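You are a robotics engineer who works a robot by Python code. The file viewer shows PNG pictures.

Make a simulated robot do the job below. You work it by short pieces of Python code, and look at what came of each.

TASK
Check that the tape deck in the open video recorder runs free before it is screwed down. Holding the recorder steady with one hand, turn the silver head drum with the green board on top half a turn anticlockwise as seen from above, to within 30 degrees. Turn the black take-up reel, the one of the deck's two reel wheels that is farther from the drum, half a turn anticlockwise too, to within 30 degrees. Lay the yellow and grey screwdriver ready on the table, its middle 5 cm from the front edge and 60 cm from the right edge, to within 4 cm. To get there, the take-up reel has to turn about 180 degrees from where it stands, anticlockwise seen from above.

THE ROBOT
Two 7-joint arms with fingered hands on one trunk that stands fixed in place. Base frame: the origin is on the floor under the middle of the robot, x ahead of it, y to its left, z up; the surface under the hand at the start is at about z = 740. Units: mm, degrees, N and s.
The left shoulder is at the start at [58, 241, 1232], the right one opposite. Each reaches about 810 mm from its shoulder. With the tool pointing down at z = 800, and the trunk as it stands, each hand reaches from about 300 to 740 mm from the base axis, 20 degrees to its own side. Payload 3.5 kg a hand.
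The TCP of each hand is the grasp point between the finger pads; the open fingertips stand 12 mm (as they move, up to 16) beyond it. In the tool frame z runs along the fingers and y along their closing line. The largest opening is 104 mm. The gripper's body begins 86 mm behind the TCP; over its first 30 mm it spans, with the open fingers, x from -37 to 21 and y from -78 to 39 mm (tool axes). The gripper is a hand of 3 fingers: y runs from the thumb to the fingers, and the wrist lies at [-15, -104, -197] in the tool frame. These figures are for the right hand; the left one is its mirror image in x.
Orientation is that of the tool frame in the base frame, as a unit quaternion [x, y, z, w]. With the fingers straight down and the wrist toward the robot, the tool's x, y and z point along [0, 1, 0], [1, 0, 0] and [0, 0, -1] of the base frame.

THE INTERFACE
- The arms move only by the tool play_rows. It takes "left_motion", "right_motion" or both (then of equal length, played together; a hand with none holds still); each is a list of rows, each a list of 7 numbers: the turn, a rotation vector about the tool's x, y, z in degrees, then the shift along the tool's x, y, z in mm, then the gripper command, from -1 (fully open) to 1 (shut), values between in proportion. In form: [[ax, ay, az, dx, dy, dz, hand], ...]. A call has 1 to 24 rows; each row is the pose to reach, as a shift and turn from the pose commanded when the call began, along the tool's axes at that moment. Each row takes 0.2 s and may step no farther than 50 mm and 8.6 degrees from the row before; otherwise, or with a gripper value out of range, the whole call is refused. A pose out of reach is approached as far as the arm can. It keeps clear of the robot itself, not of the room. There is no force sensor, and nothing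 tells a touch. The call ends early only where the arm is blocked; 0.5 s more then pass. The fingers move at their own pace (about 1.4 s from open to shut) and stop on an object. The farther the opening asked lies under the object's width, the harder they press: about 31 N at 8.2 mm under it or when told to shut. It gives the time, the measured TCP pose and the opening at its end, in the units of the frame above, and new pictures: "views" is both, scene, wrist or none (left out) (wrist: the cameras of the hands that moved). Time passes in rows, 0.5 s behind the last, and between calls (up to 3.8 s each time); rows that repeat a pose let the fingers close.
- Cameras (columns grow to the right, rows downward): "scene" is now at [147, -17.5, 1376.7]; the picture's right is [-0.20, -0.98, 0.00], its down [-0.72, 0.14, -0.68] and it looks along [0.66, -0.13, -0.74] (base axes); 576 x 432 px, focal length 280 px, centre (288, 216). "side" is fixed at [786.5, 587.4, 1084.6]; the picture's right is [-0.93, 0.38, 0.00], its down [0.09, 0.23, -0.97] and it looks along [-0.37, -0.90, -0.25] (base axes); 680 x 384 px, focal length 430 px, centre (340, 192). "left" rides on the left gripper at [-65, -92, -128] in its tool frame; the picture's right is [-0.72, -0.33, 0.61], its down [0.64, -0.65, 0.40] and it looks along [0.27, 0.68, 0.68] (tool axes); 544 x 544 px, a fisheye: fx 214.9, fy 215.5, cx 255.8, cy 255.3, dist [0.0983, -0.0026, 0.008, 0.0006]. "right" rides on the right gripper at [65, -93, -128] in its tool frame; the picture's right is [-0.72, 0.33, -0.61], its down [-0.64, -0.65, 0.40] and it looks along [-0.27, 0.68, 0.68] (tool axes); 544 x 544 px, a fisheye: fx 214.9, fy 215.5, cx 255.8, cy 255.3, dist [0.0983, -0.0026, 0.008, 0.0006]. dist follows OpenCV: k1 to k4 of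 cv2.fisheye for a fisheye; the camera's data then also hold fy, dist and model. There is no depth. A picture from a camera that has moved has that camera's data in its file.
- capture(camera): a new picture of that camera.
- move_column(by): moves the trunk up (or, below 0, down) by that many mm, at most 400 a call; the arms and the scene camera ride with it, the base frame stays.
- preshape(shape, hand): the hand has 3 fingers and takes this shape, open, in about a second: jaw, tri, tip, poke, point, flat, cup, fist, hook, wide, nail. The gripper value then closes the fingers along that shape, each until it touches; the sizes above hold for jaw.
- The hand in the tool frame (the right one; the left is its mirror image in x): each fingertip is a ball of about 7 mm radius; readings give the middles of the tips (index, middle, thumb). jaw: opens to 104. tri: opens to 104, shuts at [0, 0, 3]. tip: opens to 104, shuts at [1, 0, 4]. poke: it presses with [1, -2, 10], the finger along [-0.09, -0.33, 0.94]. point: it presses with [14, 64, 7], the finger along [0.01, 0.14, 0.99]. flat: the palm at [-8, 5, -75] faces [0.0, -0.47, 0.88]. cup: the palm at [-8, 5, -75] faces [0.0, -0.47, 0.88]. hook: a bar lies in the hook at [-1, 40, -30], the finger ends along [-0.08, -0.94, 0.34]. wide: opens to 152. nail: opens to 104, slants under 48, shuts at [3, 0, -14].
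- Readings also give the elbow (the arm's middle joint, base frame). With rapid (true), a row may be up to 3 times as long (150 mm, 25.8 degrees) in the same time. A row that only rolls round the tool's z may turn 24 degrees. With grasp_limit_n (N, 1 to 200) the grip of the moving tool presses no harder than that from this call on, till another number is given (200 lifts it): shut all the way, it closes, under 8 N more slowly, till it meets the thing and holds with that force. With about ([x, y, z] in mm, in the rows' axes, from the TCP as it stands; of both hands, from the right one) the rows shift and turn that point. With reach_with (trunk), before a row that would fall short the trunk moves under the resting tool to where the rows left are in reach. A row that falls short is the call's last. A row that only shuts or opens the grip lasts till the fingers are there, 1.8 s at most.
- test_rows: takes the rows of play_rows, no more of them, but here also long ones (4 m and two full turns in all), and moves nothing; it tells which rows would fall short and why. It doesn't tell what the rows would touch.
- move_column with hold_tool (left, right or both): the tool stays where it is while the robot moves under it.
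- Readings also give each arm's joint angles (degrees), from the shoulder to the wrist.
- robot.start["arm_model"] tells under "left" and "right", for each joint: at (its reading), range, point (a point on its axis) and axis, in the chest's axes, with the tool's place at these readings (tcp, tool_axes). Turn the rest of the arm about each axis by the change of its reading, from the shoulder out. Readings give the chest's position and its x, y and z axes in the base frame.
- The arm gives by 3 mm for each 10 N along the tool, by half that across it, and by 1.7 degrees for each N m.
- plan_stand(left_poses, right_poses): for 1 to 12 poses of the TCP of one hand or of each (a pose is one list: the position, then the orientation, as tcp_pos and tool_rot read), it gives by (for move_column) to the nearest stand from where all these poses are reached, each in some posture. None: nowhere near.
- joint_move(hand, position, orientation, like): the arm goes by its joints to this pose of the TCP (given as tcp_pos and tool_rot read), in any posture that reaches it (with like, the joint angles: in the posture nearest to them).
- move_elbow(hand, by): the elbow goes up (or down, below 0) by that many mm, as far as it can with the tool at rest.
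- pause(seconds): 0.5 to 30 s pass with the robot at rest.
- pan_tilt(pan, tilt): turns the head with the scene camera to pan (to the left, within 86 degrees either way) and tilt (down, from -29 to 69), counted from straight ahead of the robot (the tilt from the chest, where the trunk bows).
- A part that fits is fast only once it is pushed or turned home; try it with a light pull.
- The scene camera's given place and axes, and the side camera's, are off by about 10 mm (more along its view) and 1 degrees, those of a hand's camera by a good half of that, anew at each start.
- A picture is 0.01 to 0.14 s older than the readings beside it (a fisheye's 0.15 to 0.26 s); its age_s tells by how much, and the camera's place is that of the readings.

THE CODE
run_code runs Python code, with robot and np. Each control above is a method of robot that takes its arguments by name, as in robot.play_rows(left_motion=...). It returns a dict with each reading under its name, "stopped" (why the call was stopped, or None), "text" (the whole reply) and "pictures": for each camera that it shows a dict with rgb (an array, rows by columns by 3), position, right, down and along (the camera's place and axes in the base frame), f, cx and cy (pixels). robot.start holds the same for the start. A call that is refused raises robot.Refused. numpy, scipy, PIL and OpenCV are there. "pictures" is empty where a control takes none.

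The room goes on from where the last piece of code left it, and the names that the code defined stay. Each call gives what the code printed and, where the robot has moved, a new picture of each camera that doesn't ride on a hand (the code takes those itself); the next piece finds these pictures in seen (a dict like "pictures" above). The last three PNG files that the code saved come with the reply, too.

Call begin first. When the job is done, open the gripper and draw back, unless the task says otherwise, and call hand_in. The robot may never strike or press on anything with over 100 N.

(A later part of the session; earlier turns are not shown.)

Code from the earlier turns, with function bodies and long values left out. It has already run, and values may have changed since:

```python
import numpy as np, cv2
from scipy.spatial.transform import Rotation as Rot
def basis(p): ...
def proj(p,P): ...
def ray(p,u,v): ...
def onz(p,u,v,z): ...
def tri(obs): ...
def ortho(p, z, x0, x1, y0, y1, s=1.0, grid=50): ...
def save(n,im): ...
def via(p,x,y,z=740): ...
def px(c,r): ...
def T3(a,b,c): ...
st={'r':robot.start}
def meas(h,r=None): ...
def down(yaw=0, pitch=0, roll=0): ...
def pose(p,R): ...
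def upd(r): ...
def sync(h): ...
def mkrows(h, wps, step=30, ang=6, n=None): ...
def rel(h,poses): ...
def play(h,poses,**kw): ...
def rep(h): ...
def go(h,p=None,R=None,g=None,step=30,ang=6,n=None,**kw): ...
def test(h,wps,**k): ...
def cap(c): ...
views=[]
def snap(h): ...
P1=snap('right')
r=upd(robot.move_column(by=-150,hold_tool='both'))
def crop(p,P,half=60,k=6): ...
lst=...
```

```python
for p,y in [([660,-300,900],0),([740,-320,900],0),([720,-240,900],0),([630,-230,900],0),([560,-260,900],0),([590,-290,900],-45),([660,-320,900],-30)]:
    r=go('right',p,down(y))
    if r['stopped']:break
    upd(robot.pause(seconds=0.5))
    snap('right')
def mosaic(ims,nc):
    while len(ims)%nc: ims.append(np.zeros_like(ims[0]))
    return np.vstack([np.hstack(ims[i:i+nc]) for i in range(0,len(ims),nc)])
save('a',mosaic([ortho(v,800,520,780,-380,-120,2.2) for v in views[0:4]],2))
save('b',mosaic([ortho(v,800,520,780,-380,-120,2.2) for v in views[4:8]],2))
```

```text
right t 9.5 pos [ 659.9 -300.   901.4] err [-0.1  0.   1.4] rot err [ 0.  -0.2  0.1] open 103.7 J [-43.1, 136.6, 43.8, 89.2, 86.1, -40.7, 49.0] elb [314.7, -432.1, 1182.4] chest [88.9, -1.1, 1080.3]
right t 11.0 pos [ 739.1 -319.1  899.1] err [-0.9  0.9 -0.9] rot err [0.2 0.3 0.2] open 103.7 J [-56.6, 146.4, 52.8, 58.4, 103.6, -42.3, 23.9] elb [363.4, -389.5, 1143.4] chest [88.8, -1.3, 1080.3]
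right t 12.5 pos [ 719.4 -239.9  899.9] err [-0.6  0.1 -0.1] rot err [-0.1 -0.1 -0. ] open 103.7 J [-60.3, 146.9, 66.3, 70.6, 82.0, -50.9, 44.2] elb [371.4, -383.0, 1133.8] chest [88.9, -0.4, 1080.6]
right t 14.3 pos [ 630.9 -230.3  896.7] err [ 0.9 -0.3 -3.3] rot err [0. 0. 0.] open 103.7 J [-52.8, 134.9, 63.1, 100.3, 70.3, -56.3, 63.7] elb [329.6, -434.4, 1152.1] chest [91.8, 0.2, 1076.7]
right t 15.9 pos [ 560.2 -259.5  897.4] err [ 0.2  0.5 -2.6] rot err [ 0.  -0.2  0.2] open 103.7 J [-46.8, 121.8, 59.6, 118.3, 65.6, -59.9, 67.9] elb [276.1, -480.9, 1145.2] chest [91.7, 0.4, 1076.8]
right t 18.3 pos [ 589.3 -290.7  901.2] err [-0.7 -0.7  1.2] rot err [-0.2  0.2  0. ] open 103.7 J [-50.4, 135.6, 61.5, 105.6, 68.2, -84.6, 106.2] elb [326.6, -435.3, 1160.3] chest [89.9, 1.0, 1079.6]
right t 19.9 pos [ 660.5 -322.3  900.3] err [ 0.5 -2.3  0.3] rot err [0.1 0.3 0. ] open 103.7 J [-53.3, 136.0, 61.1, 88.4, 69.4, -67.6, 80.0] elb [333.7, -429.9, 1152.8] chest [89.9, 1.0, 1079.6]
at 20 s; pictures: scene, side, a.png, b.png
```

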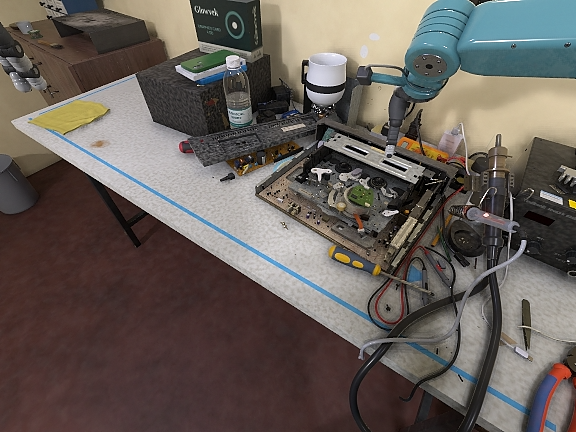

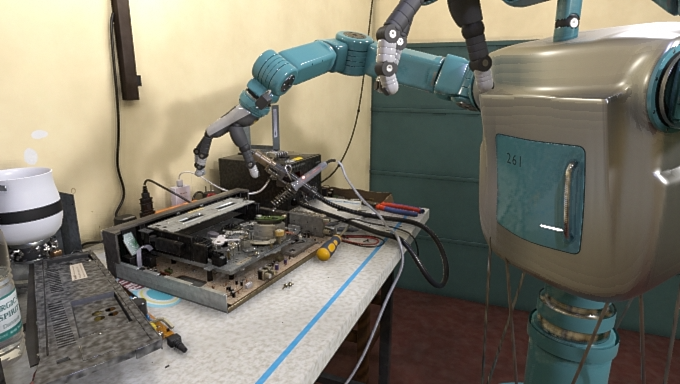

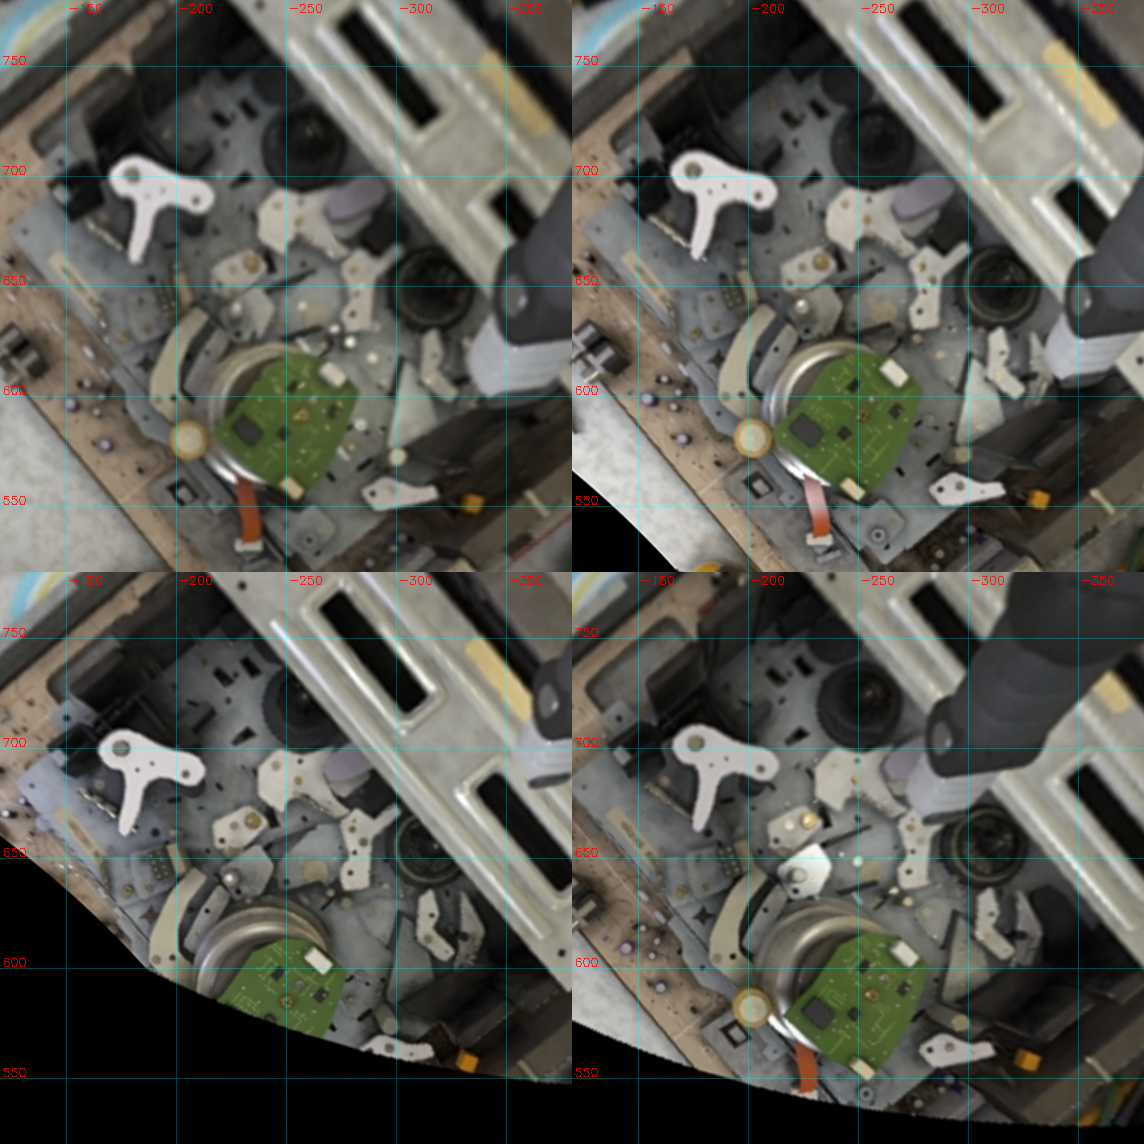

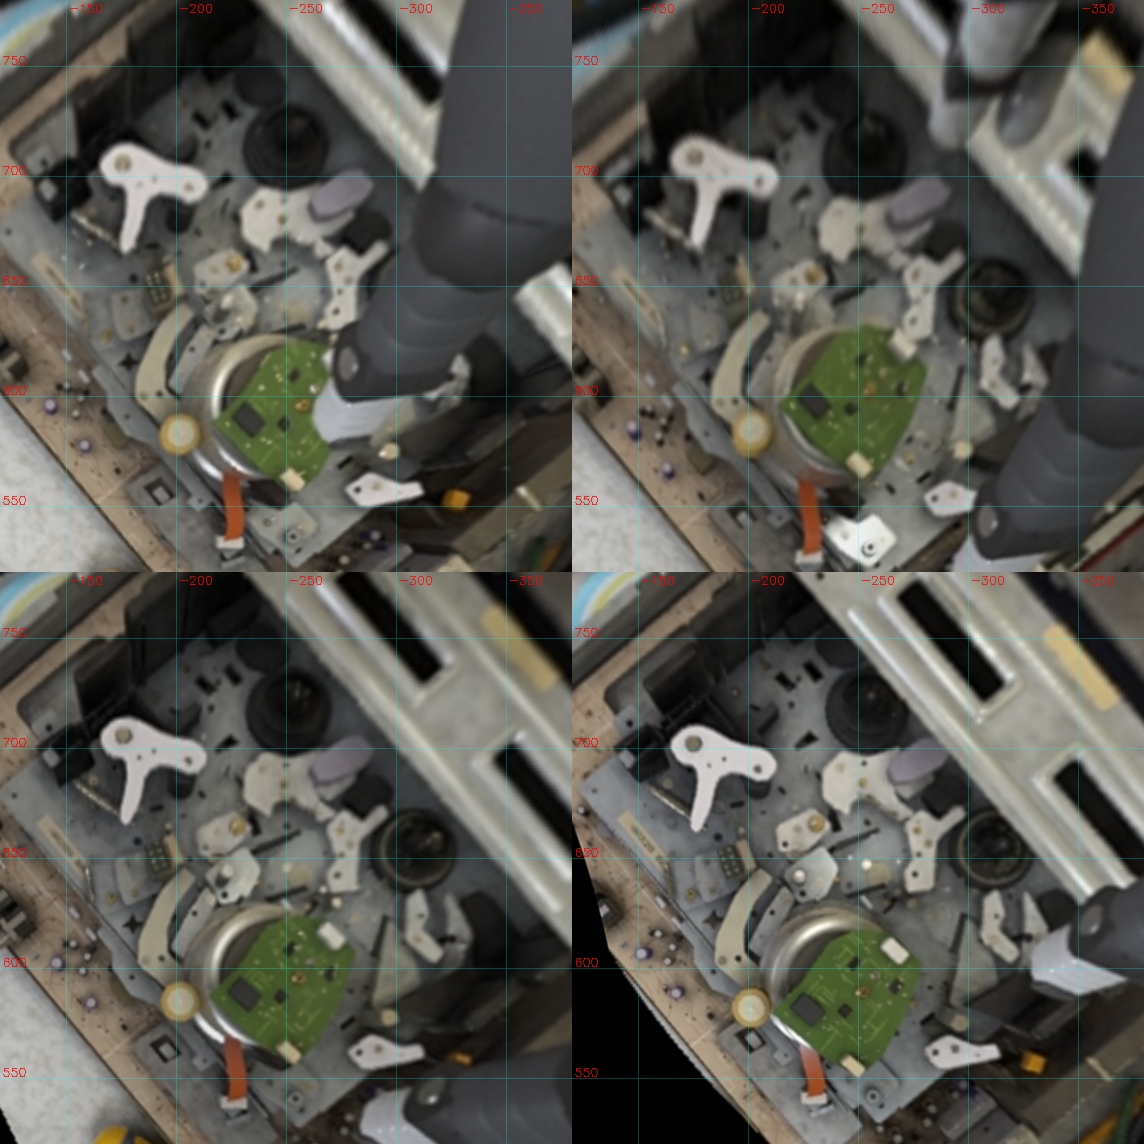

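```python
from scipy.optimize import least_squares
from scipy.sparse import lil_matrix
import copy
def rays_v(p,uv):
    return np.array([ray(p,u,v) for u,v in uv])
def feats(p,z=790,box=(430,900,-470,30),s=1.8):
    im=ortho(p,z,*box,s,grid=0);g=cv2.cvtColor(im,cv2.COLOR_RGB2GRAY)
    g=cv2.createCLAHE(2.0,(6,6)).apply(g)
    kp,de=cv2.SIFT_create(3000,contrastThreshold=0.02).detectAndCompute(g,None)
    xy=np.array([[box[1]-k.pt[1]/s,box[3]-k.pt[0]/s,z] for k in kp])
    uv=proj(p,xy)
    ok=np.hypot(uv[:,0]-256,uv[:,1]-255)<262
    return uv[ok],de[ok],xy[ok]
def tracks(vs,**k):
    F=[feats(v,**k) for v in vs];par={}
    def find(a):
        while par.setdefault(a,a)!=a:a=par[a]
        return a
    bf=cv2.BFMatcher()
    for i in range(len(vs)):
        for j in range(i+1,len(vs)):
            for m,n in bf.knnMatch(F[i][1],F[j][1],k=2):
                if m.distance<0.72*n.distance:
                    X,e=tri([(vs[i],*F[i][0][m.queryIdx]),(vs[j],*F[j][0][m.trainIdx])])
                    if e[0]<5 and 715<X[2]<870: par[find((i,m.queryIdx))]=find((j,m.trainIdx))
    G={}
    for a in list(par):G.setdefault(find(a),[]).append(a)
    T=[]
    for g in G.values():
        if len(g)>=3 and len({a[0] for a in g})==len(g):T.append([(i,*F[i][0][k]) for i,k in g])
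    return T
def adj(p,m,d=np.zeros(6)):
    q=dict(p);R=p['R'];M=basis(p)
    dR=Rot.from_rotvec(np.radians(d[3:]))
    Rm=R*Rot.from_rotvec(np.radians(m[3:]))*R.inv()
    M=(dR*Rm).apply(M);q['right'],q['down'],q['along']=M
    q['position']=p['tcp']+d[:3]+dR.apply(np.asarray(p['position'])-p['tcp']+R.apply(m[:3]))
    return q
def BA(vs,T,m0=np.zeros(6),sp=1.5,sr=0.25,sm=(4,0.6)):
    X0=np.array([tri([(vs[i],u,v) for i,u,v in t])[0] for t in T]);nv=len(vs)
    ob=np.array([(k,i,u,v) for k,t in enumerate(T) for i,u,v in t]);ki=ob[:,0].astype(int);vi=ob[:,1].astype(int)
    def f(x):
        m=x[:6];d=x[6:6+6*nv].reshape(nv,6);X=x[6+6*nv:].reshape(-1,3);r=np.zeros((len(ob),2))
        for i in range(nv):
            s=vi==i;r[s]=proj(adj(vs[i],m,d[i]),X[ki[s]])-ob[s,2:]
        r=r/0.4; r=r/np.sqrt(np.sqrt(1+(r**2).sum(1,keepdims=True)/2))
        return np.r_[r.ravel(),(m-m0)/np.repeat(sm,3),(d/np.repeat([sp,sr],3)).ravel()]
    n=6+6*nv+X0.size;J=lil_matrix((2*len(ob)+6+6*nv,n),dtype=int)
    for a in range(len(ob)):
        J[2*a:2*a+2,:6]=1;J[2*a:2*a+2,6+6*vi[a]:12+6*vi[a]]=1;b=6+6*nv+3*ki[a];J[2*a:2*a+2,b:b+3]=1
    for a in range(6+6*nv):J[2*len(ob)+a,a]=1
    from scipy.optimize._numdiff import approx_derivative,group_columns
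    import scipy.sparse as sps, scipy.sparse.linalg as spl
    J=J.tocsr();gr=group_columns(J);x=np.r_[m0,np.zeros(6*nv),X0.ravel()];lam=1e-3;c=(f(x)**2).sum()
    for it in range(40):
        Jx=approx_derivative(f,x,method='2-point',abs_step=1e-4,sparsity=(J,gr));r=f(x);H=(Jx.T@Jx).tocsc()
        dx=spl.spsolve(H+lam*sps.identity(n,format='csc'),-Jx.T@r);c2=(f(x+dx)**2).sum()
        if c2<c:
            x=x+dx;done=c-c2<1e-2;c=c2;lam/=3
            if done:break
        else:lam*=10
    print('cost',c,'obs',len(ob),'med px',np.median(np.abs(f(x)[:2*len(ob)]))*0.4)
    return x[:6],x[6:6+6*nv].reshape(nv,6),x[6+6*nv:].reshape(-1,3)
T=tracks(views);print(len(T))
mR,dd,X=BA(views,T)
np.set_printoptions(precision=2);print(mR);print(dd)
V=[adj(v,mR,d) for v,d in zip(views,dd)]
im=ortho(V[1],795,480,850,-400,-30,3)
for P in X:
    u,v=proj(V[1],P);q=onz(V[1],u,v,795);c=(int((-30-q[1])*3),int((850-q[0])*3))
    cv2.circle(im,c,2,(255,0,0),-1);cv2.putText(im,str(int(round(P[2]))),(c[0]+2,c[1]-2),0,0.38,(255,255,0),1)
save('a',im)
```

```text
939
cost 2807.566925674369 obs 3724 med px 0.09572254329960082
[-3.58  4.33  0.18  0.52  0.52  0.37]
[[ 2.04  2.35  1.36  0.25 -0.03  0.04]
 [ 0.48  0.15 -0.56  0.01 -0.01 -0.04]
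 [ 0.46  0.1  -0.09 -0.06  0.03  0.13]
 [-0.91 -1.13  0.11 -0.11 -0.02 -0.05]
 [-0.54 -1.02 -0.92 -0.07 -0.08 -0.06]
 [-0.24 -0.18 -0.65  0.03 -0.01  0.01]
 [-1.27  0.14  0.25  0.11  0.04 -0.04]
 [ 0.26 -0.11  0.57 -0.01  0.07  0.03]]
at 20 s; pictures: a.png
```

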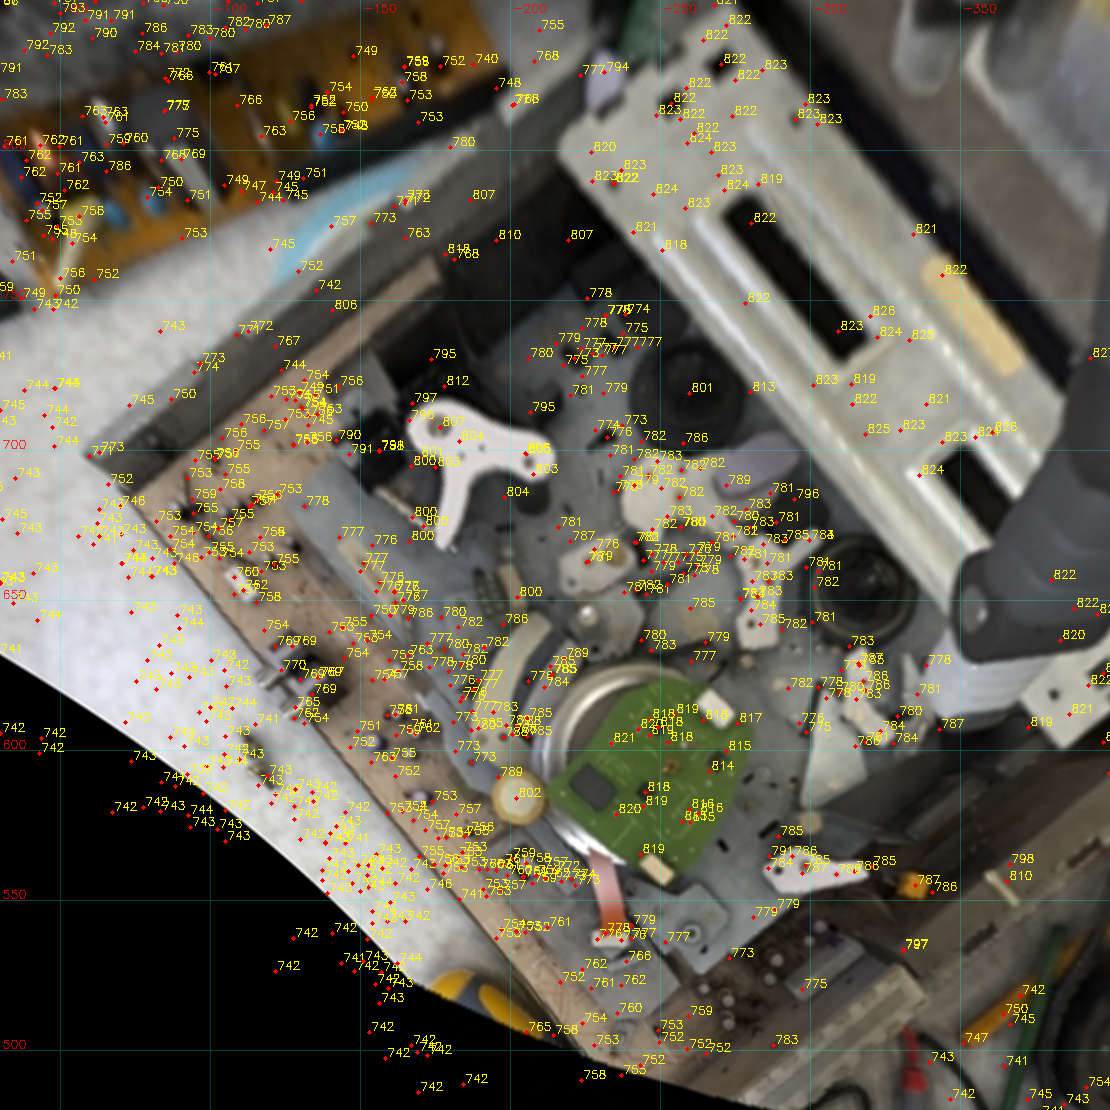

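```python
def gam(im,g=0.55): return (255*(im/255.)**g).astype(np.uint8)
def look(p,P,half=40,N=380,up=None):
    # virtual pinhole aimed at P; half = mm half-width at P
    P=np.asarray(P,float);d=P-p['position'];D=np.linalg.norm(d);d/=D
    upv=np.array([0,0,1.]) if up is None else np.array(up,float)
    r=np.cross(d,upv);r/=np.linalg.norm(r);dn=np.cross(d,r)
    a=np.linspace(-half,half,N);A,B=np.meshgrid(a,a)
    uv=proj(p,P+A[...,None]*r+B[...,None]*dn).astype(np.float32)
    return cv2.remap(p['rgb'],uv[...,0],uv[...,1],cv2.INTER_CUBIC)
save('a',mosaic([gam(look(v,[717,-256,790],35,380,up=[1,0,1]),0.45) for v in V],4))
save('b',mosaic([gam(look(v,[592,-243,805],50,380,up=[1,0,1]),0.8) for v in V],4))
save('c',cv2.resize(gam(seen['side']['rgb'][170:300,120:350],0.7),None,fx=6,fy=6,interpolation=cv2.INTER_CUBIC))
```

```text
at 20 s; pictures: a.png, b.png, c.png
```

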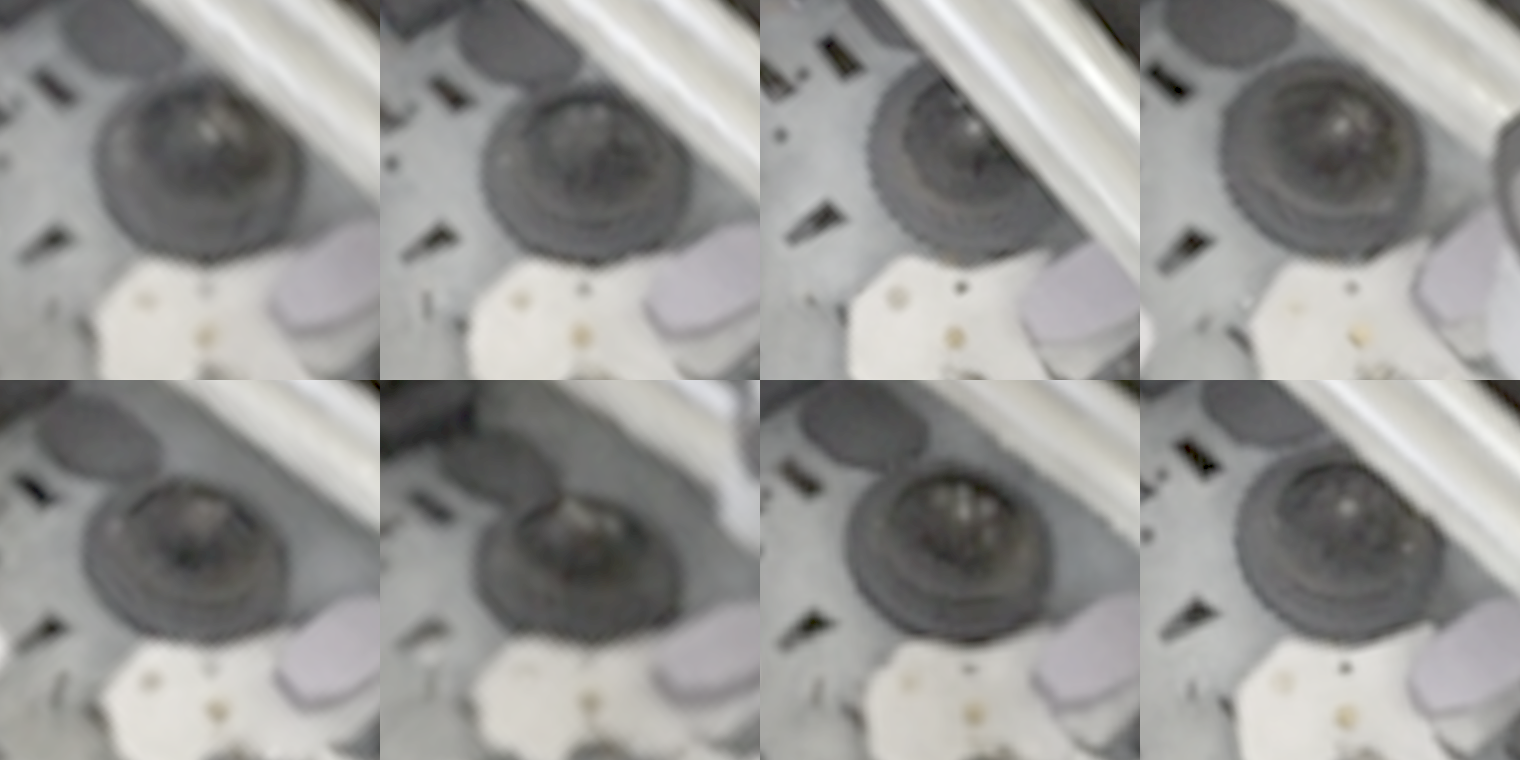

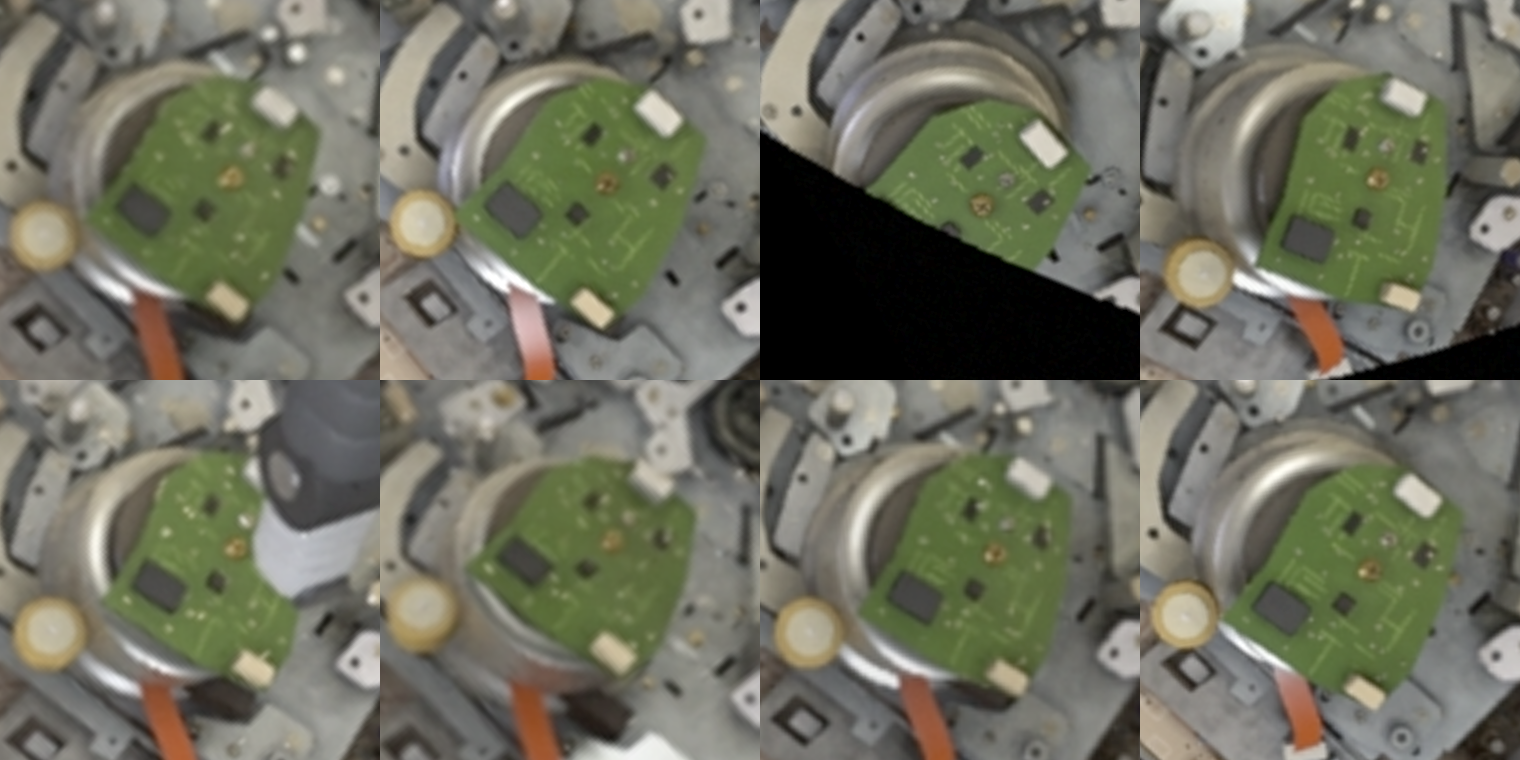

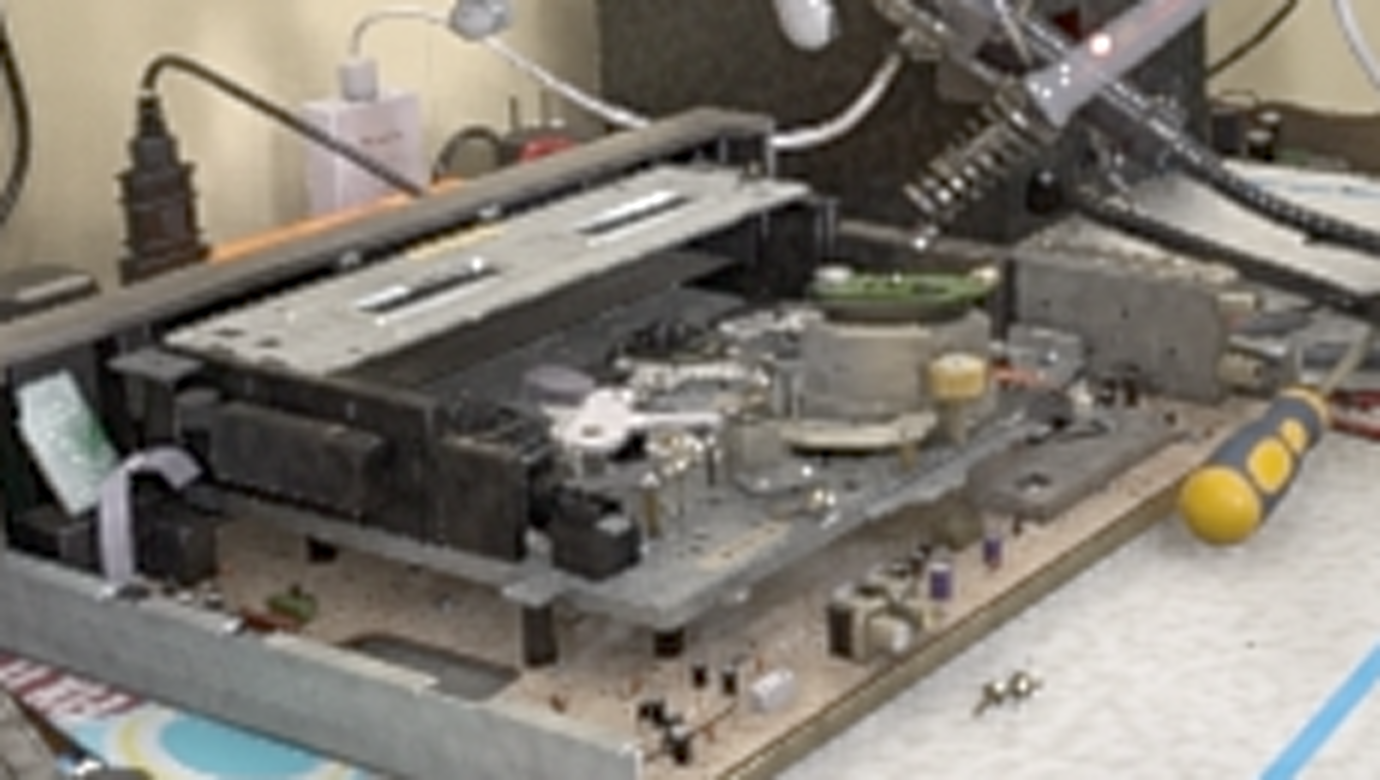

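```python
CAM={}
def setcam(h,v,m):
    q=adj(v,m);CAM[h]=(v['R'].inv().apply(q['position']-v['tcp']),v['R'].inv().apply(basis(q)),q)
setcam('right',views[1],mR);print(CAM['right'][:2])
def vcam(h,p,R):
    q=dict(CAM[h][2]);q['position']=np.array(p)+R.apply(CAM[h][0]);q['right'],q['down'],q['along']=R.apply(CAM[h][1]);return q
def tcp_for_cam(h,c,R): return np.array(c)-R.apply(CAM[h][0])
REEL=np.array([717,-256,790.])
for yaw,pit,rol,c in [(-30,-35,0,[665,-225,895]),(-30,-40,0,[665,-225,890]),(0,-35,0,[660,-240,895]),(0,-30,-20,[660,-240,895]),(0,-30,20,[660,-240,895]),(-30,-30,20,[665,-225,895])]:
    R=down(yaw,pit,rol);p=tcp_for_cam('right',c,R);uv=proj(vcam('right',p,R),REEL)
    print(yaw,pit,rol,p,uv,np.hypot(*(uv-255)),'wrist',p+R.apply([-15,-104,-197]))
save('a',mosaic([gam(ortho(V[i],822,660,840,-340,-160,3,grid=20),0.7) for i in(1,2,3,7)],2))
save('b',mosaic([gam(ortho(V[i],818,540,650,-300,-190,4.5,grid=10),0.8) for i in(1,2,3,4,5,7)],3))
```

```text
(array([  61.05,  -88.72, -126.48]), array([[-0.73,  0.33, -0.6 ],
       [-0.63, -0.66,  0.4 ],
       [-0.27,  0.67,  0.69]]))
-30 -35 0 [ 760.24 -350.49  842.28] [ 89.55 378.91] 206.7080417712032 wrist [ 581.11 -264.38  944.  ]
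-30 -40 0 [ 763.75 -352.51  850.14] [ 79.56 394.02] 223.84289325293278 wrist [ 577.59 -262.35  934.2 ]
0 -35 0 [ 805.23 -301.05  842.28] [114.36 402.4 ] 203.73600125174968 wrist [ 607.04 -316.05  944.  ]
0 -30 -20 [ 785.83 -340.63  854.51] [ 51.34 330.  ] 217.02739828655191 wrist [ 600.63 -287.35  967.27]
0 -30 20 [ 806.71 -254.11  818.35] [203.83 423.97] 176.54411528851094 wrist [ 626.64 -335.58  922.22]
-30 -30 20 [ 785.   -310.57  818.35] [178.05 404.58] 168.20615354610078 wrist [ 588.32 -291.1   922.22]
at 20 s; pictures: a.png, b.png
```

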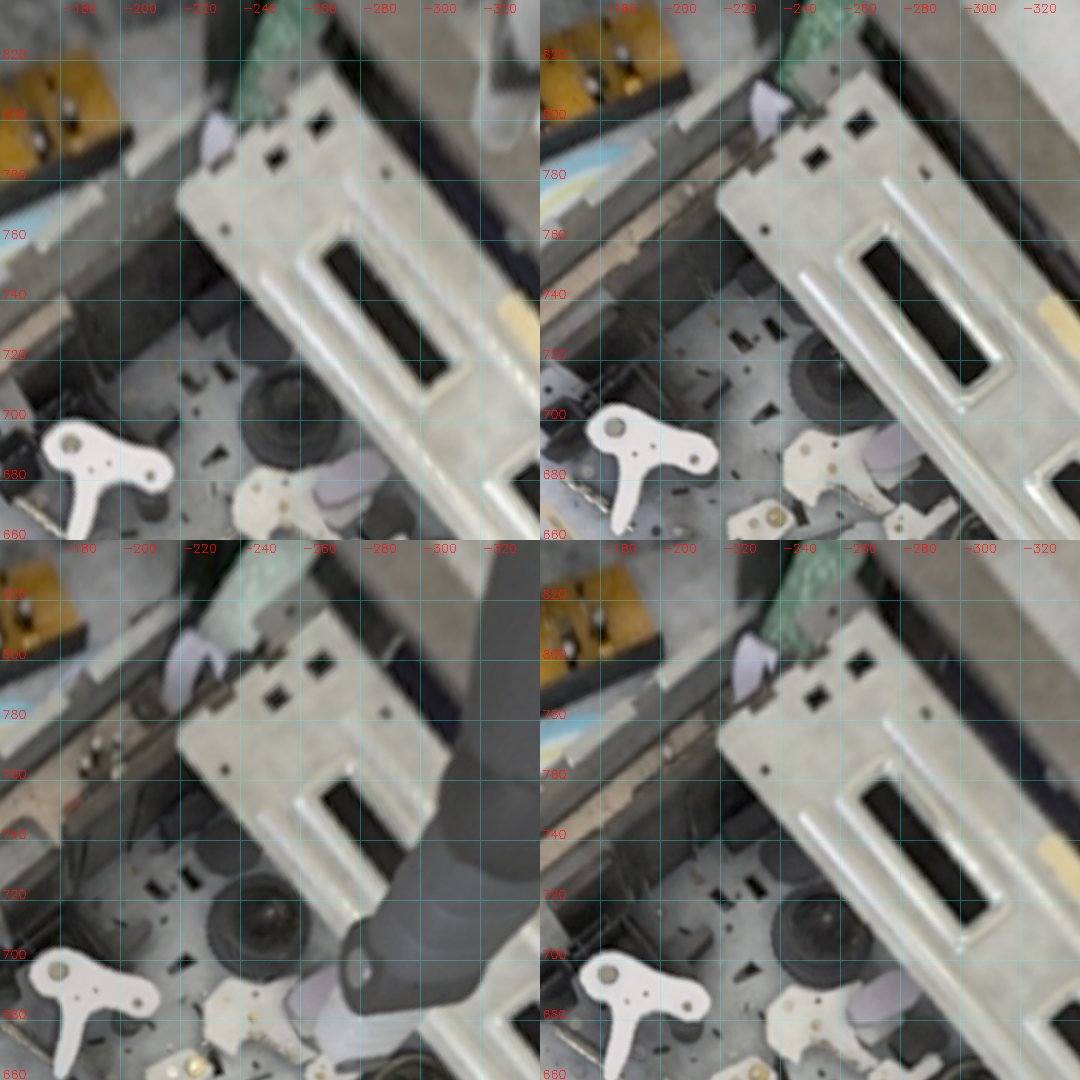

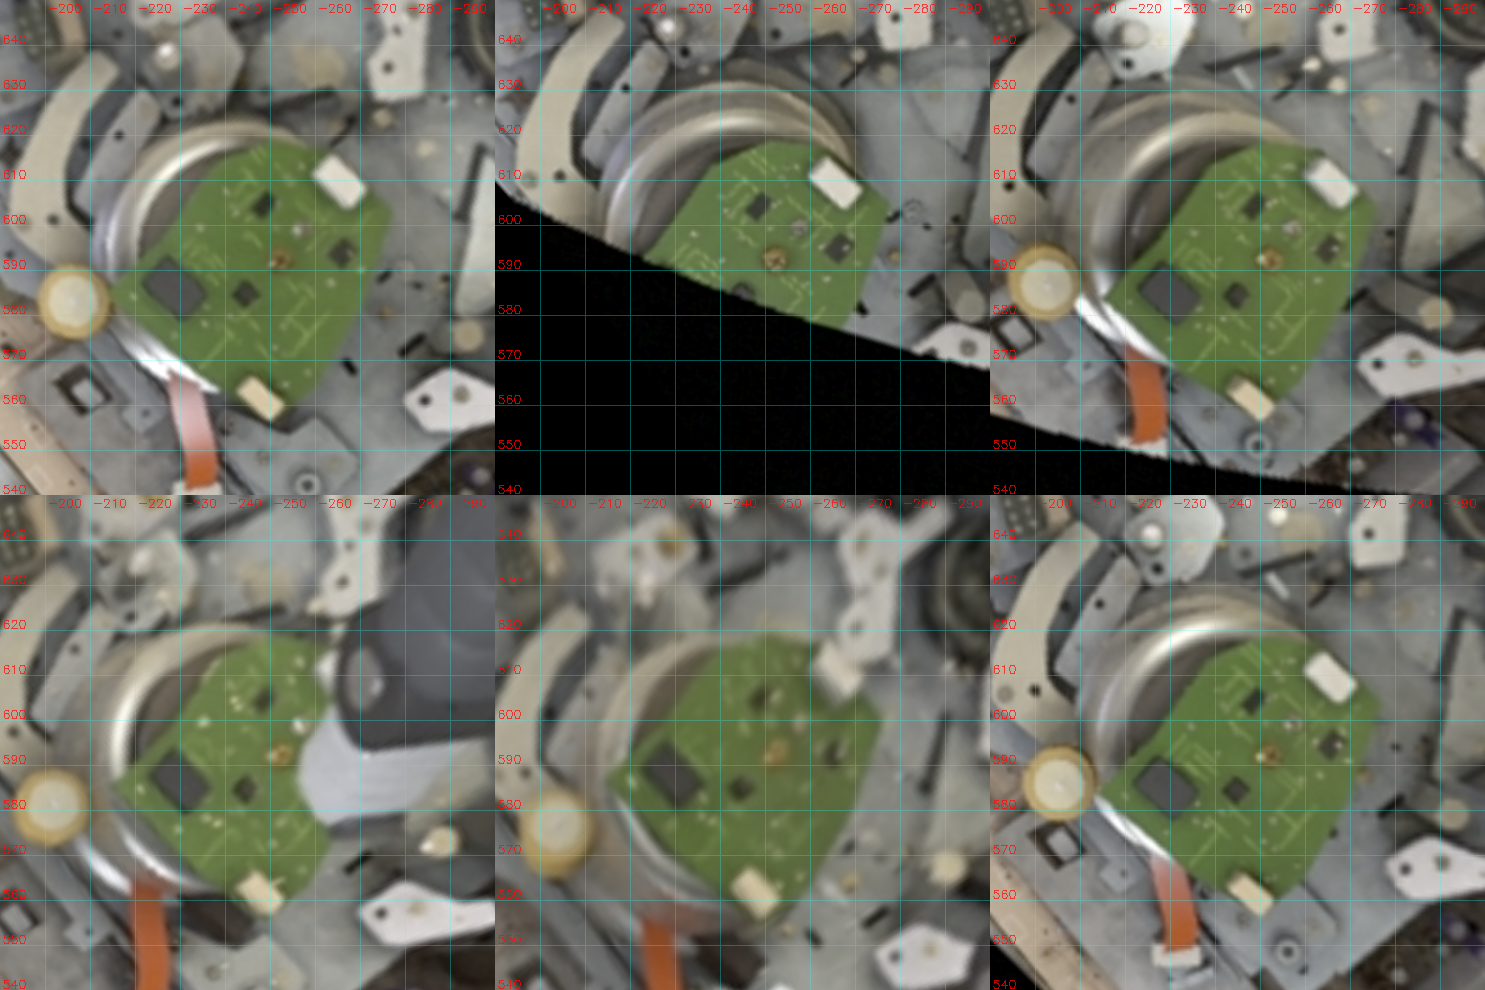

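```python
E1=np.array([0.765,0.644,0]);E2=np.array([0.644,-0.765,0]);EZ=np.array([0,0,1.])
go('right',[660,-300,920],down(-10),1.0)
cands=[]
for yaw,pit,rol,c in [(0,-35,-15,[655,-240,895]),(-25,-35,-15,[665,-215,895]),(20,-35,-15,[655,-270,895])]:
    R=down(yaw,pit,rol);p=tcp_for_cam('right',c,R);uv=proj(vcam('right',p,R),REEL)
    print(yaw,pit,rol,p,uv,np.hypot(*(uv-255)),'wrist',p+R.apply([-15,-104,-197]));cands.append((p,R))
    test('right',[(p+[0,0,30],R,None),(p,R,None)])
```

```text
right t 21.6 pos [ 660.3 -299.9  920.3] err [0.3 0.1 0.3] rot err [-0.07  0.09  0.02] open 57.5 J [-52.8, 132.3, 64.9, 90.2, 73.8, -59.7, 58.8] elb [320.7, -446.6, 1146.6] chest [90.0, 1.1, 1079.5]
0 -35 -15 [ 788.69 -331.71  858.75] [ 60.94 355.15] 218.3757582969837 wrist [ 592.13 -295.21  958.16]
every row is in reach
right fingertips at the last pose, as now bent (base frame): [[819.0, -327.0, 874.0], [817.0, -344.0, 878.0], [762.0, -333.0, 837.0]]
-25 -35 -15 [ 747.41 -354.62  858.75] [ 62.03 350.13] 215.148896783965 wrist [ 584.69 -238.47  958.16]
right hand would fall short: row 9 (row 9: joint 1, 2 at its end (1 is at the shoulder); short by 28.0 mm and 0.0 degrees; another posture of the arm reaches the last pose; with reach_with the robot looks for a place from which the rows are in reach)
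right fingertips at the last pose, as now bent (base frame): [[776.0, -363.0, 873.0], [768.0, -377.0, 877.0], [723.0, -344.0, 837.0]]
20 -35 -15 [ 812.   -310.45  858.75] [ 47.9  342.84] 224.9592428941075 wrist [ 614.8  -343.38  958.16]
every row is in reach
right fingertips at the last pose, as now bent (base frame): [[837.0, -296.0, 872.0], [841.0, -312.0, 877.0], [788.0, -320.0, 838.0]]
at 22 s; pictures: scene, side
```

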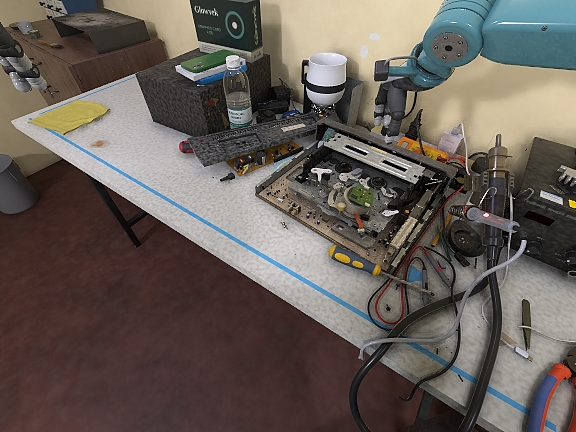

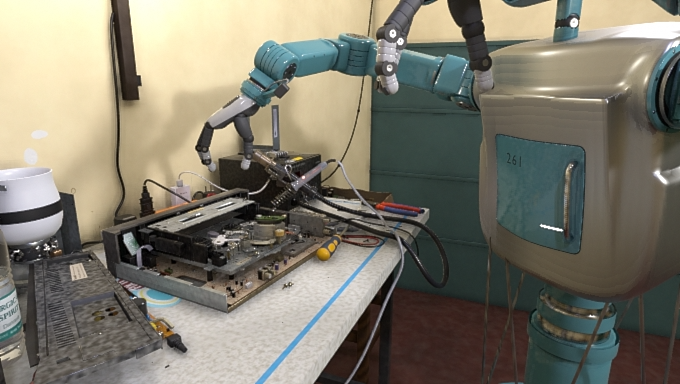

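```python
go('right',g=1.0,n=3)
p,R=cands[0]
go('right',p+[0,0,45],R,step=20)
print(st['r']['right_fingertips'])
v=snap('right');save('a',cv2.resize(v['rgb'],None,fx=2,fy=2,interpolation=cv2.INTER_CUBIC))
```

```text
right t 24.4 pos [ 660.3 -300.1  920.1] err [ 0.3 -0.1  0.1] rot err [ 0.09  0.07 -0.14] open 0.0 J [-52.8, 132.3, 64.9, 90.2, 73.8, -59.7, 58.9] elb [320.7, -446.6, 1146.6] chest [90.0, 0.9, 1079.5]
right t 26.3 pos [ 788.2 -332.4  904.2] err [-0.49 -0.69  0.45] rot err [ 0.08 -0.07 -0.26] open 0.0 J [-64.9, 141.0, 57.7, 77.2, 15.0, -43.2, 93.1] elb [359.4, -411.8, 1107.9] chest [89.9, 0.7, 1079.8]
[[5.7, 0.5, 2.5], [-11.7, -0.3, 1.9], [-1.5, -1.2, 0.7]]
at 26 s; pictures: scene, side, a.png
```

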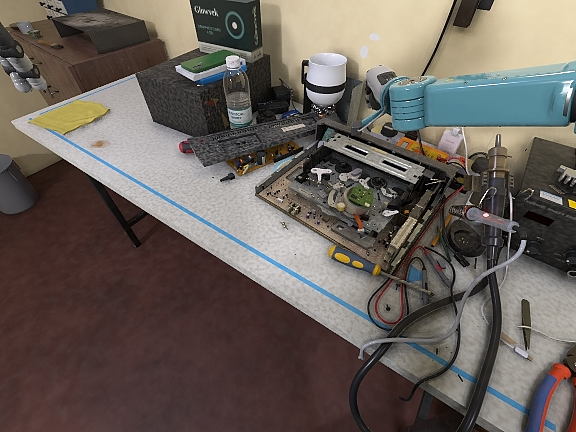

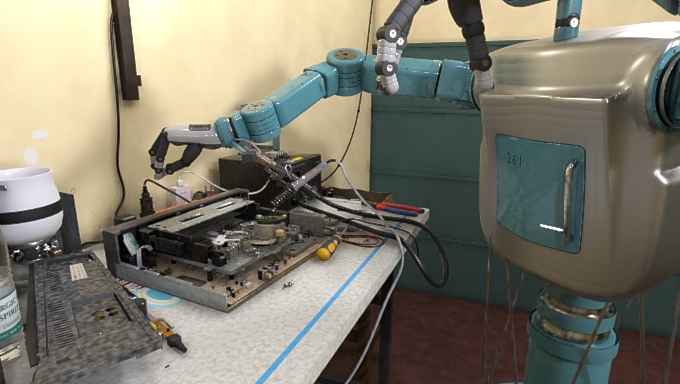

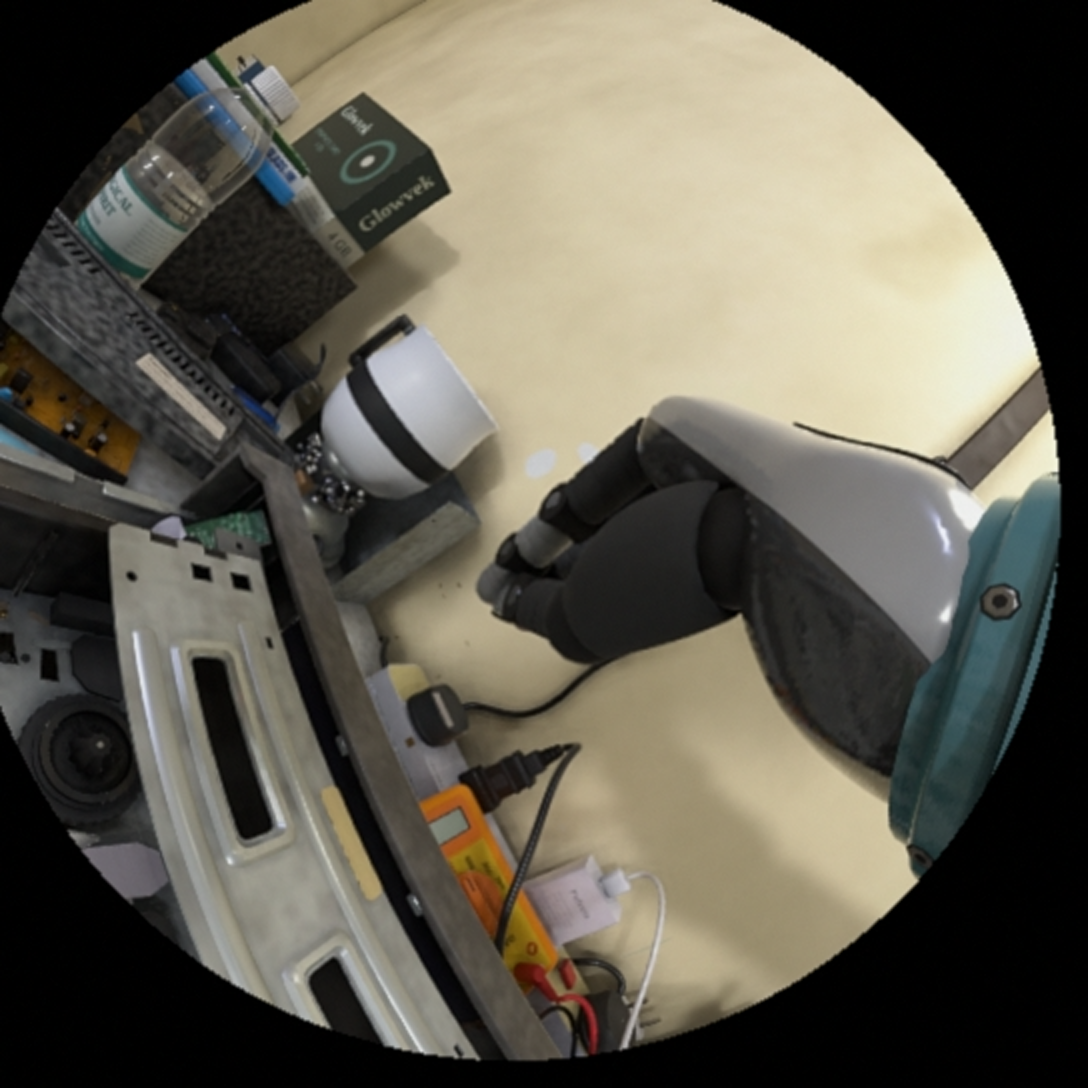

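```python
RV=[views[-1]]
for yaw,pit,rol,c in [(0,-35,-15,[655,-240,897]),(0,-35,-15,[665,-225,897]),(10,-35,-15,[645,-265,897])]:
    R=down(yaw,pit,rol);p=tcp_for_cam('right',c,R)
    r=go('right',p,R,step=15)
    if r['stopped']:break
    upd(robot.pause(seconds=0.5));RV.append(snap('right'))
RVa=[adj(v,mR) for v in RV]
def enh(im,hi=90,lo=8):
    return (255*np.clip((im.astype(float)-lo)/(hi-lo),0,1)**0.8).astype(np.uint8)
save('a',mosaic([enh(look(v,[718,-257,790],28,560,up=[1,0,1])) for v in RVa],2))
```

```text
right t 27.4 pos [ 787.1 -333.   860.7] err [-1.59 -1.29 -0.05] rot err [ 0.16 -0.15 -0.23] open 0.0 J [-67.1, 144.7, 50.0, 74.0, 9.0, -42.1, 105.5] elb [365.6, -396.5, 1094.8] chest [89.9, -0.0, 1080.2]
right t 28.6 pos [ 793.1 -324.4  861.3] err [-5.59 -7.69  0.55] rot err [ 0.16 -0.15 -0.23] open 0.0 J [-67.5, 146.4, 50.3, 72.2, 10.1, -42.0, 105.0] elb [371.0, -391.5, 1095.2] chest [90.0, -0.0, 1080.2]
right t 29.9 pos [ 787.6 -338.   862. ] err [-4.99 -5.9   1.25] rot err [-0.18  0.02 -0.08] open 0.0 J [-67.4, 139.9, 50.3, 72.8, -3.5, -29.0, 110.3] elb [353.6, -418.3, 1093.4] chest [90.0, 0.1, 1080.5]
at 30 s; pictures: scene, side, a.png
```

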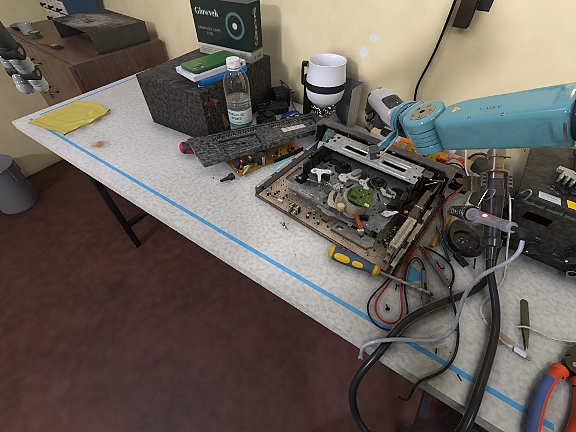

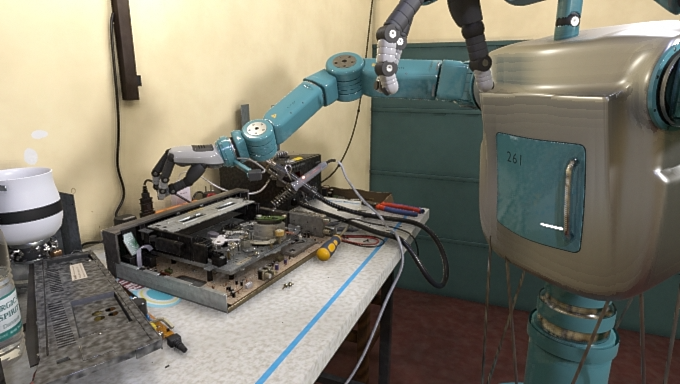

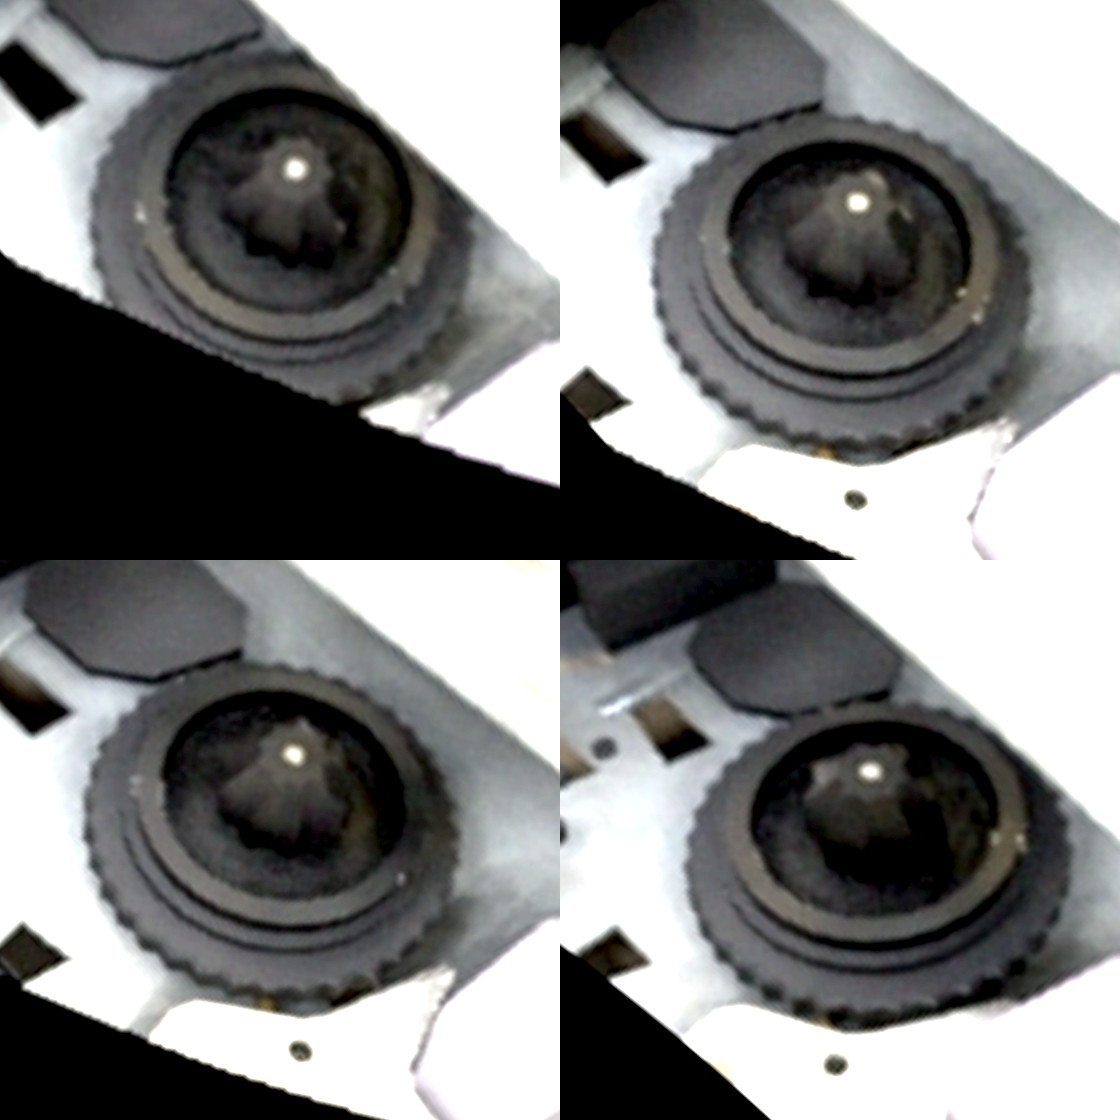

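```python
sync('right')
go('right',meas('right')[0]+[-30,0,50])
T=tracks(views);print(len(T))
mR,dd,X=BA(views,T,m0=np.zeros(6))
print(mR);print(dd)
V=[adj(v,mR,d) for v,d in zip(views,dd)]
setcam('right',views[1],mR)
ims=[]
for z in(782,790,796):
    ims+= [enh(ortho(v,z,693,743,-282,-232,7.5,grid=0)) for v in V[8:12]]
im=mosaic(ims,4)
for i in range(3):
  for j in range(4): cv2.drawMarker(im,(187+375*j,187+375*i),(255,0,0),0,14,1)
save('a',im)
```

```text
right t 31.1 pos [ 757.6 -339.   911. ] err [ 0.8 -0.1 -1.2] rot err [0. 0. 0.] open 0.0 J [-56.0, 134.4, 45.7, 86.3, 4.3, -32.9, 103.5] elb [331.0, -442.1, 1131.5] chest [89.7, 0.2, 1080.5]
1115
cost 4041.800300622507 obs 4617 med px 0.09910568460554514
[-3.66  4.37  2.83  0.63  0.59  0.36]
[[ 2.06  2.43  1.38  0.21 -0.12  0.05]
 [ 0.47  0.32 -0.52 -0.03 -0.1  -0.03]
 [ 0.36  0.3  -0.09 -0.09 -0.08  0.14]
 [-1.   -1.01  0.14 -0.14 -0.11 -0.04]
 [-0.56 -0.94 -0.86 -0.09 -0.17 -0.06]
 [-0.15 -0.11 -0.61  0.01 -0.09  0.02]
 [-1.37  0.09  0.25  0.05  0.03 -0.03]
 [ 0.14 -0.02  0.58 -0.09  0.02  0.04]
 [-1.15 -0.14 -0.65  0.1   0.62  0.11]
 [ 0.67 -0.26 -0.08  0.14  0.03 -0.07]
 [-0.14  0.07  0.28  0.1   0.11 -0.01]
 [ 1.09 -0.23  0.37 -0.01 -0.13 -0.03]]
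at 31 s; pictures: scene, side, a.png
```

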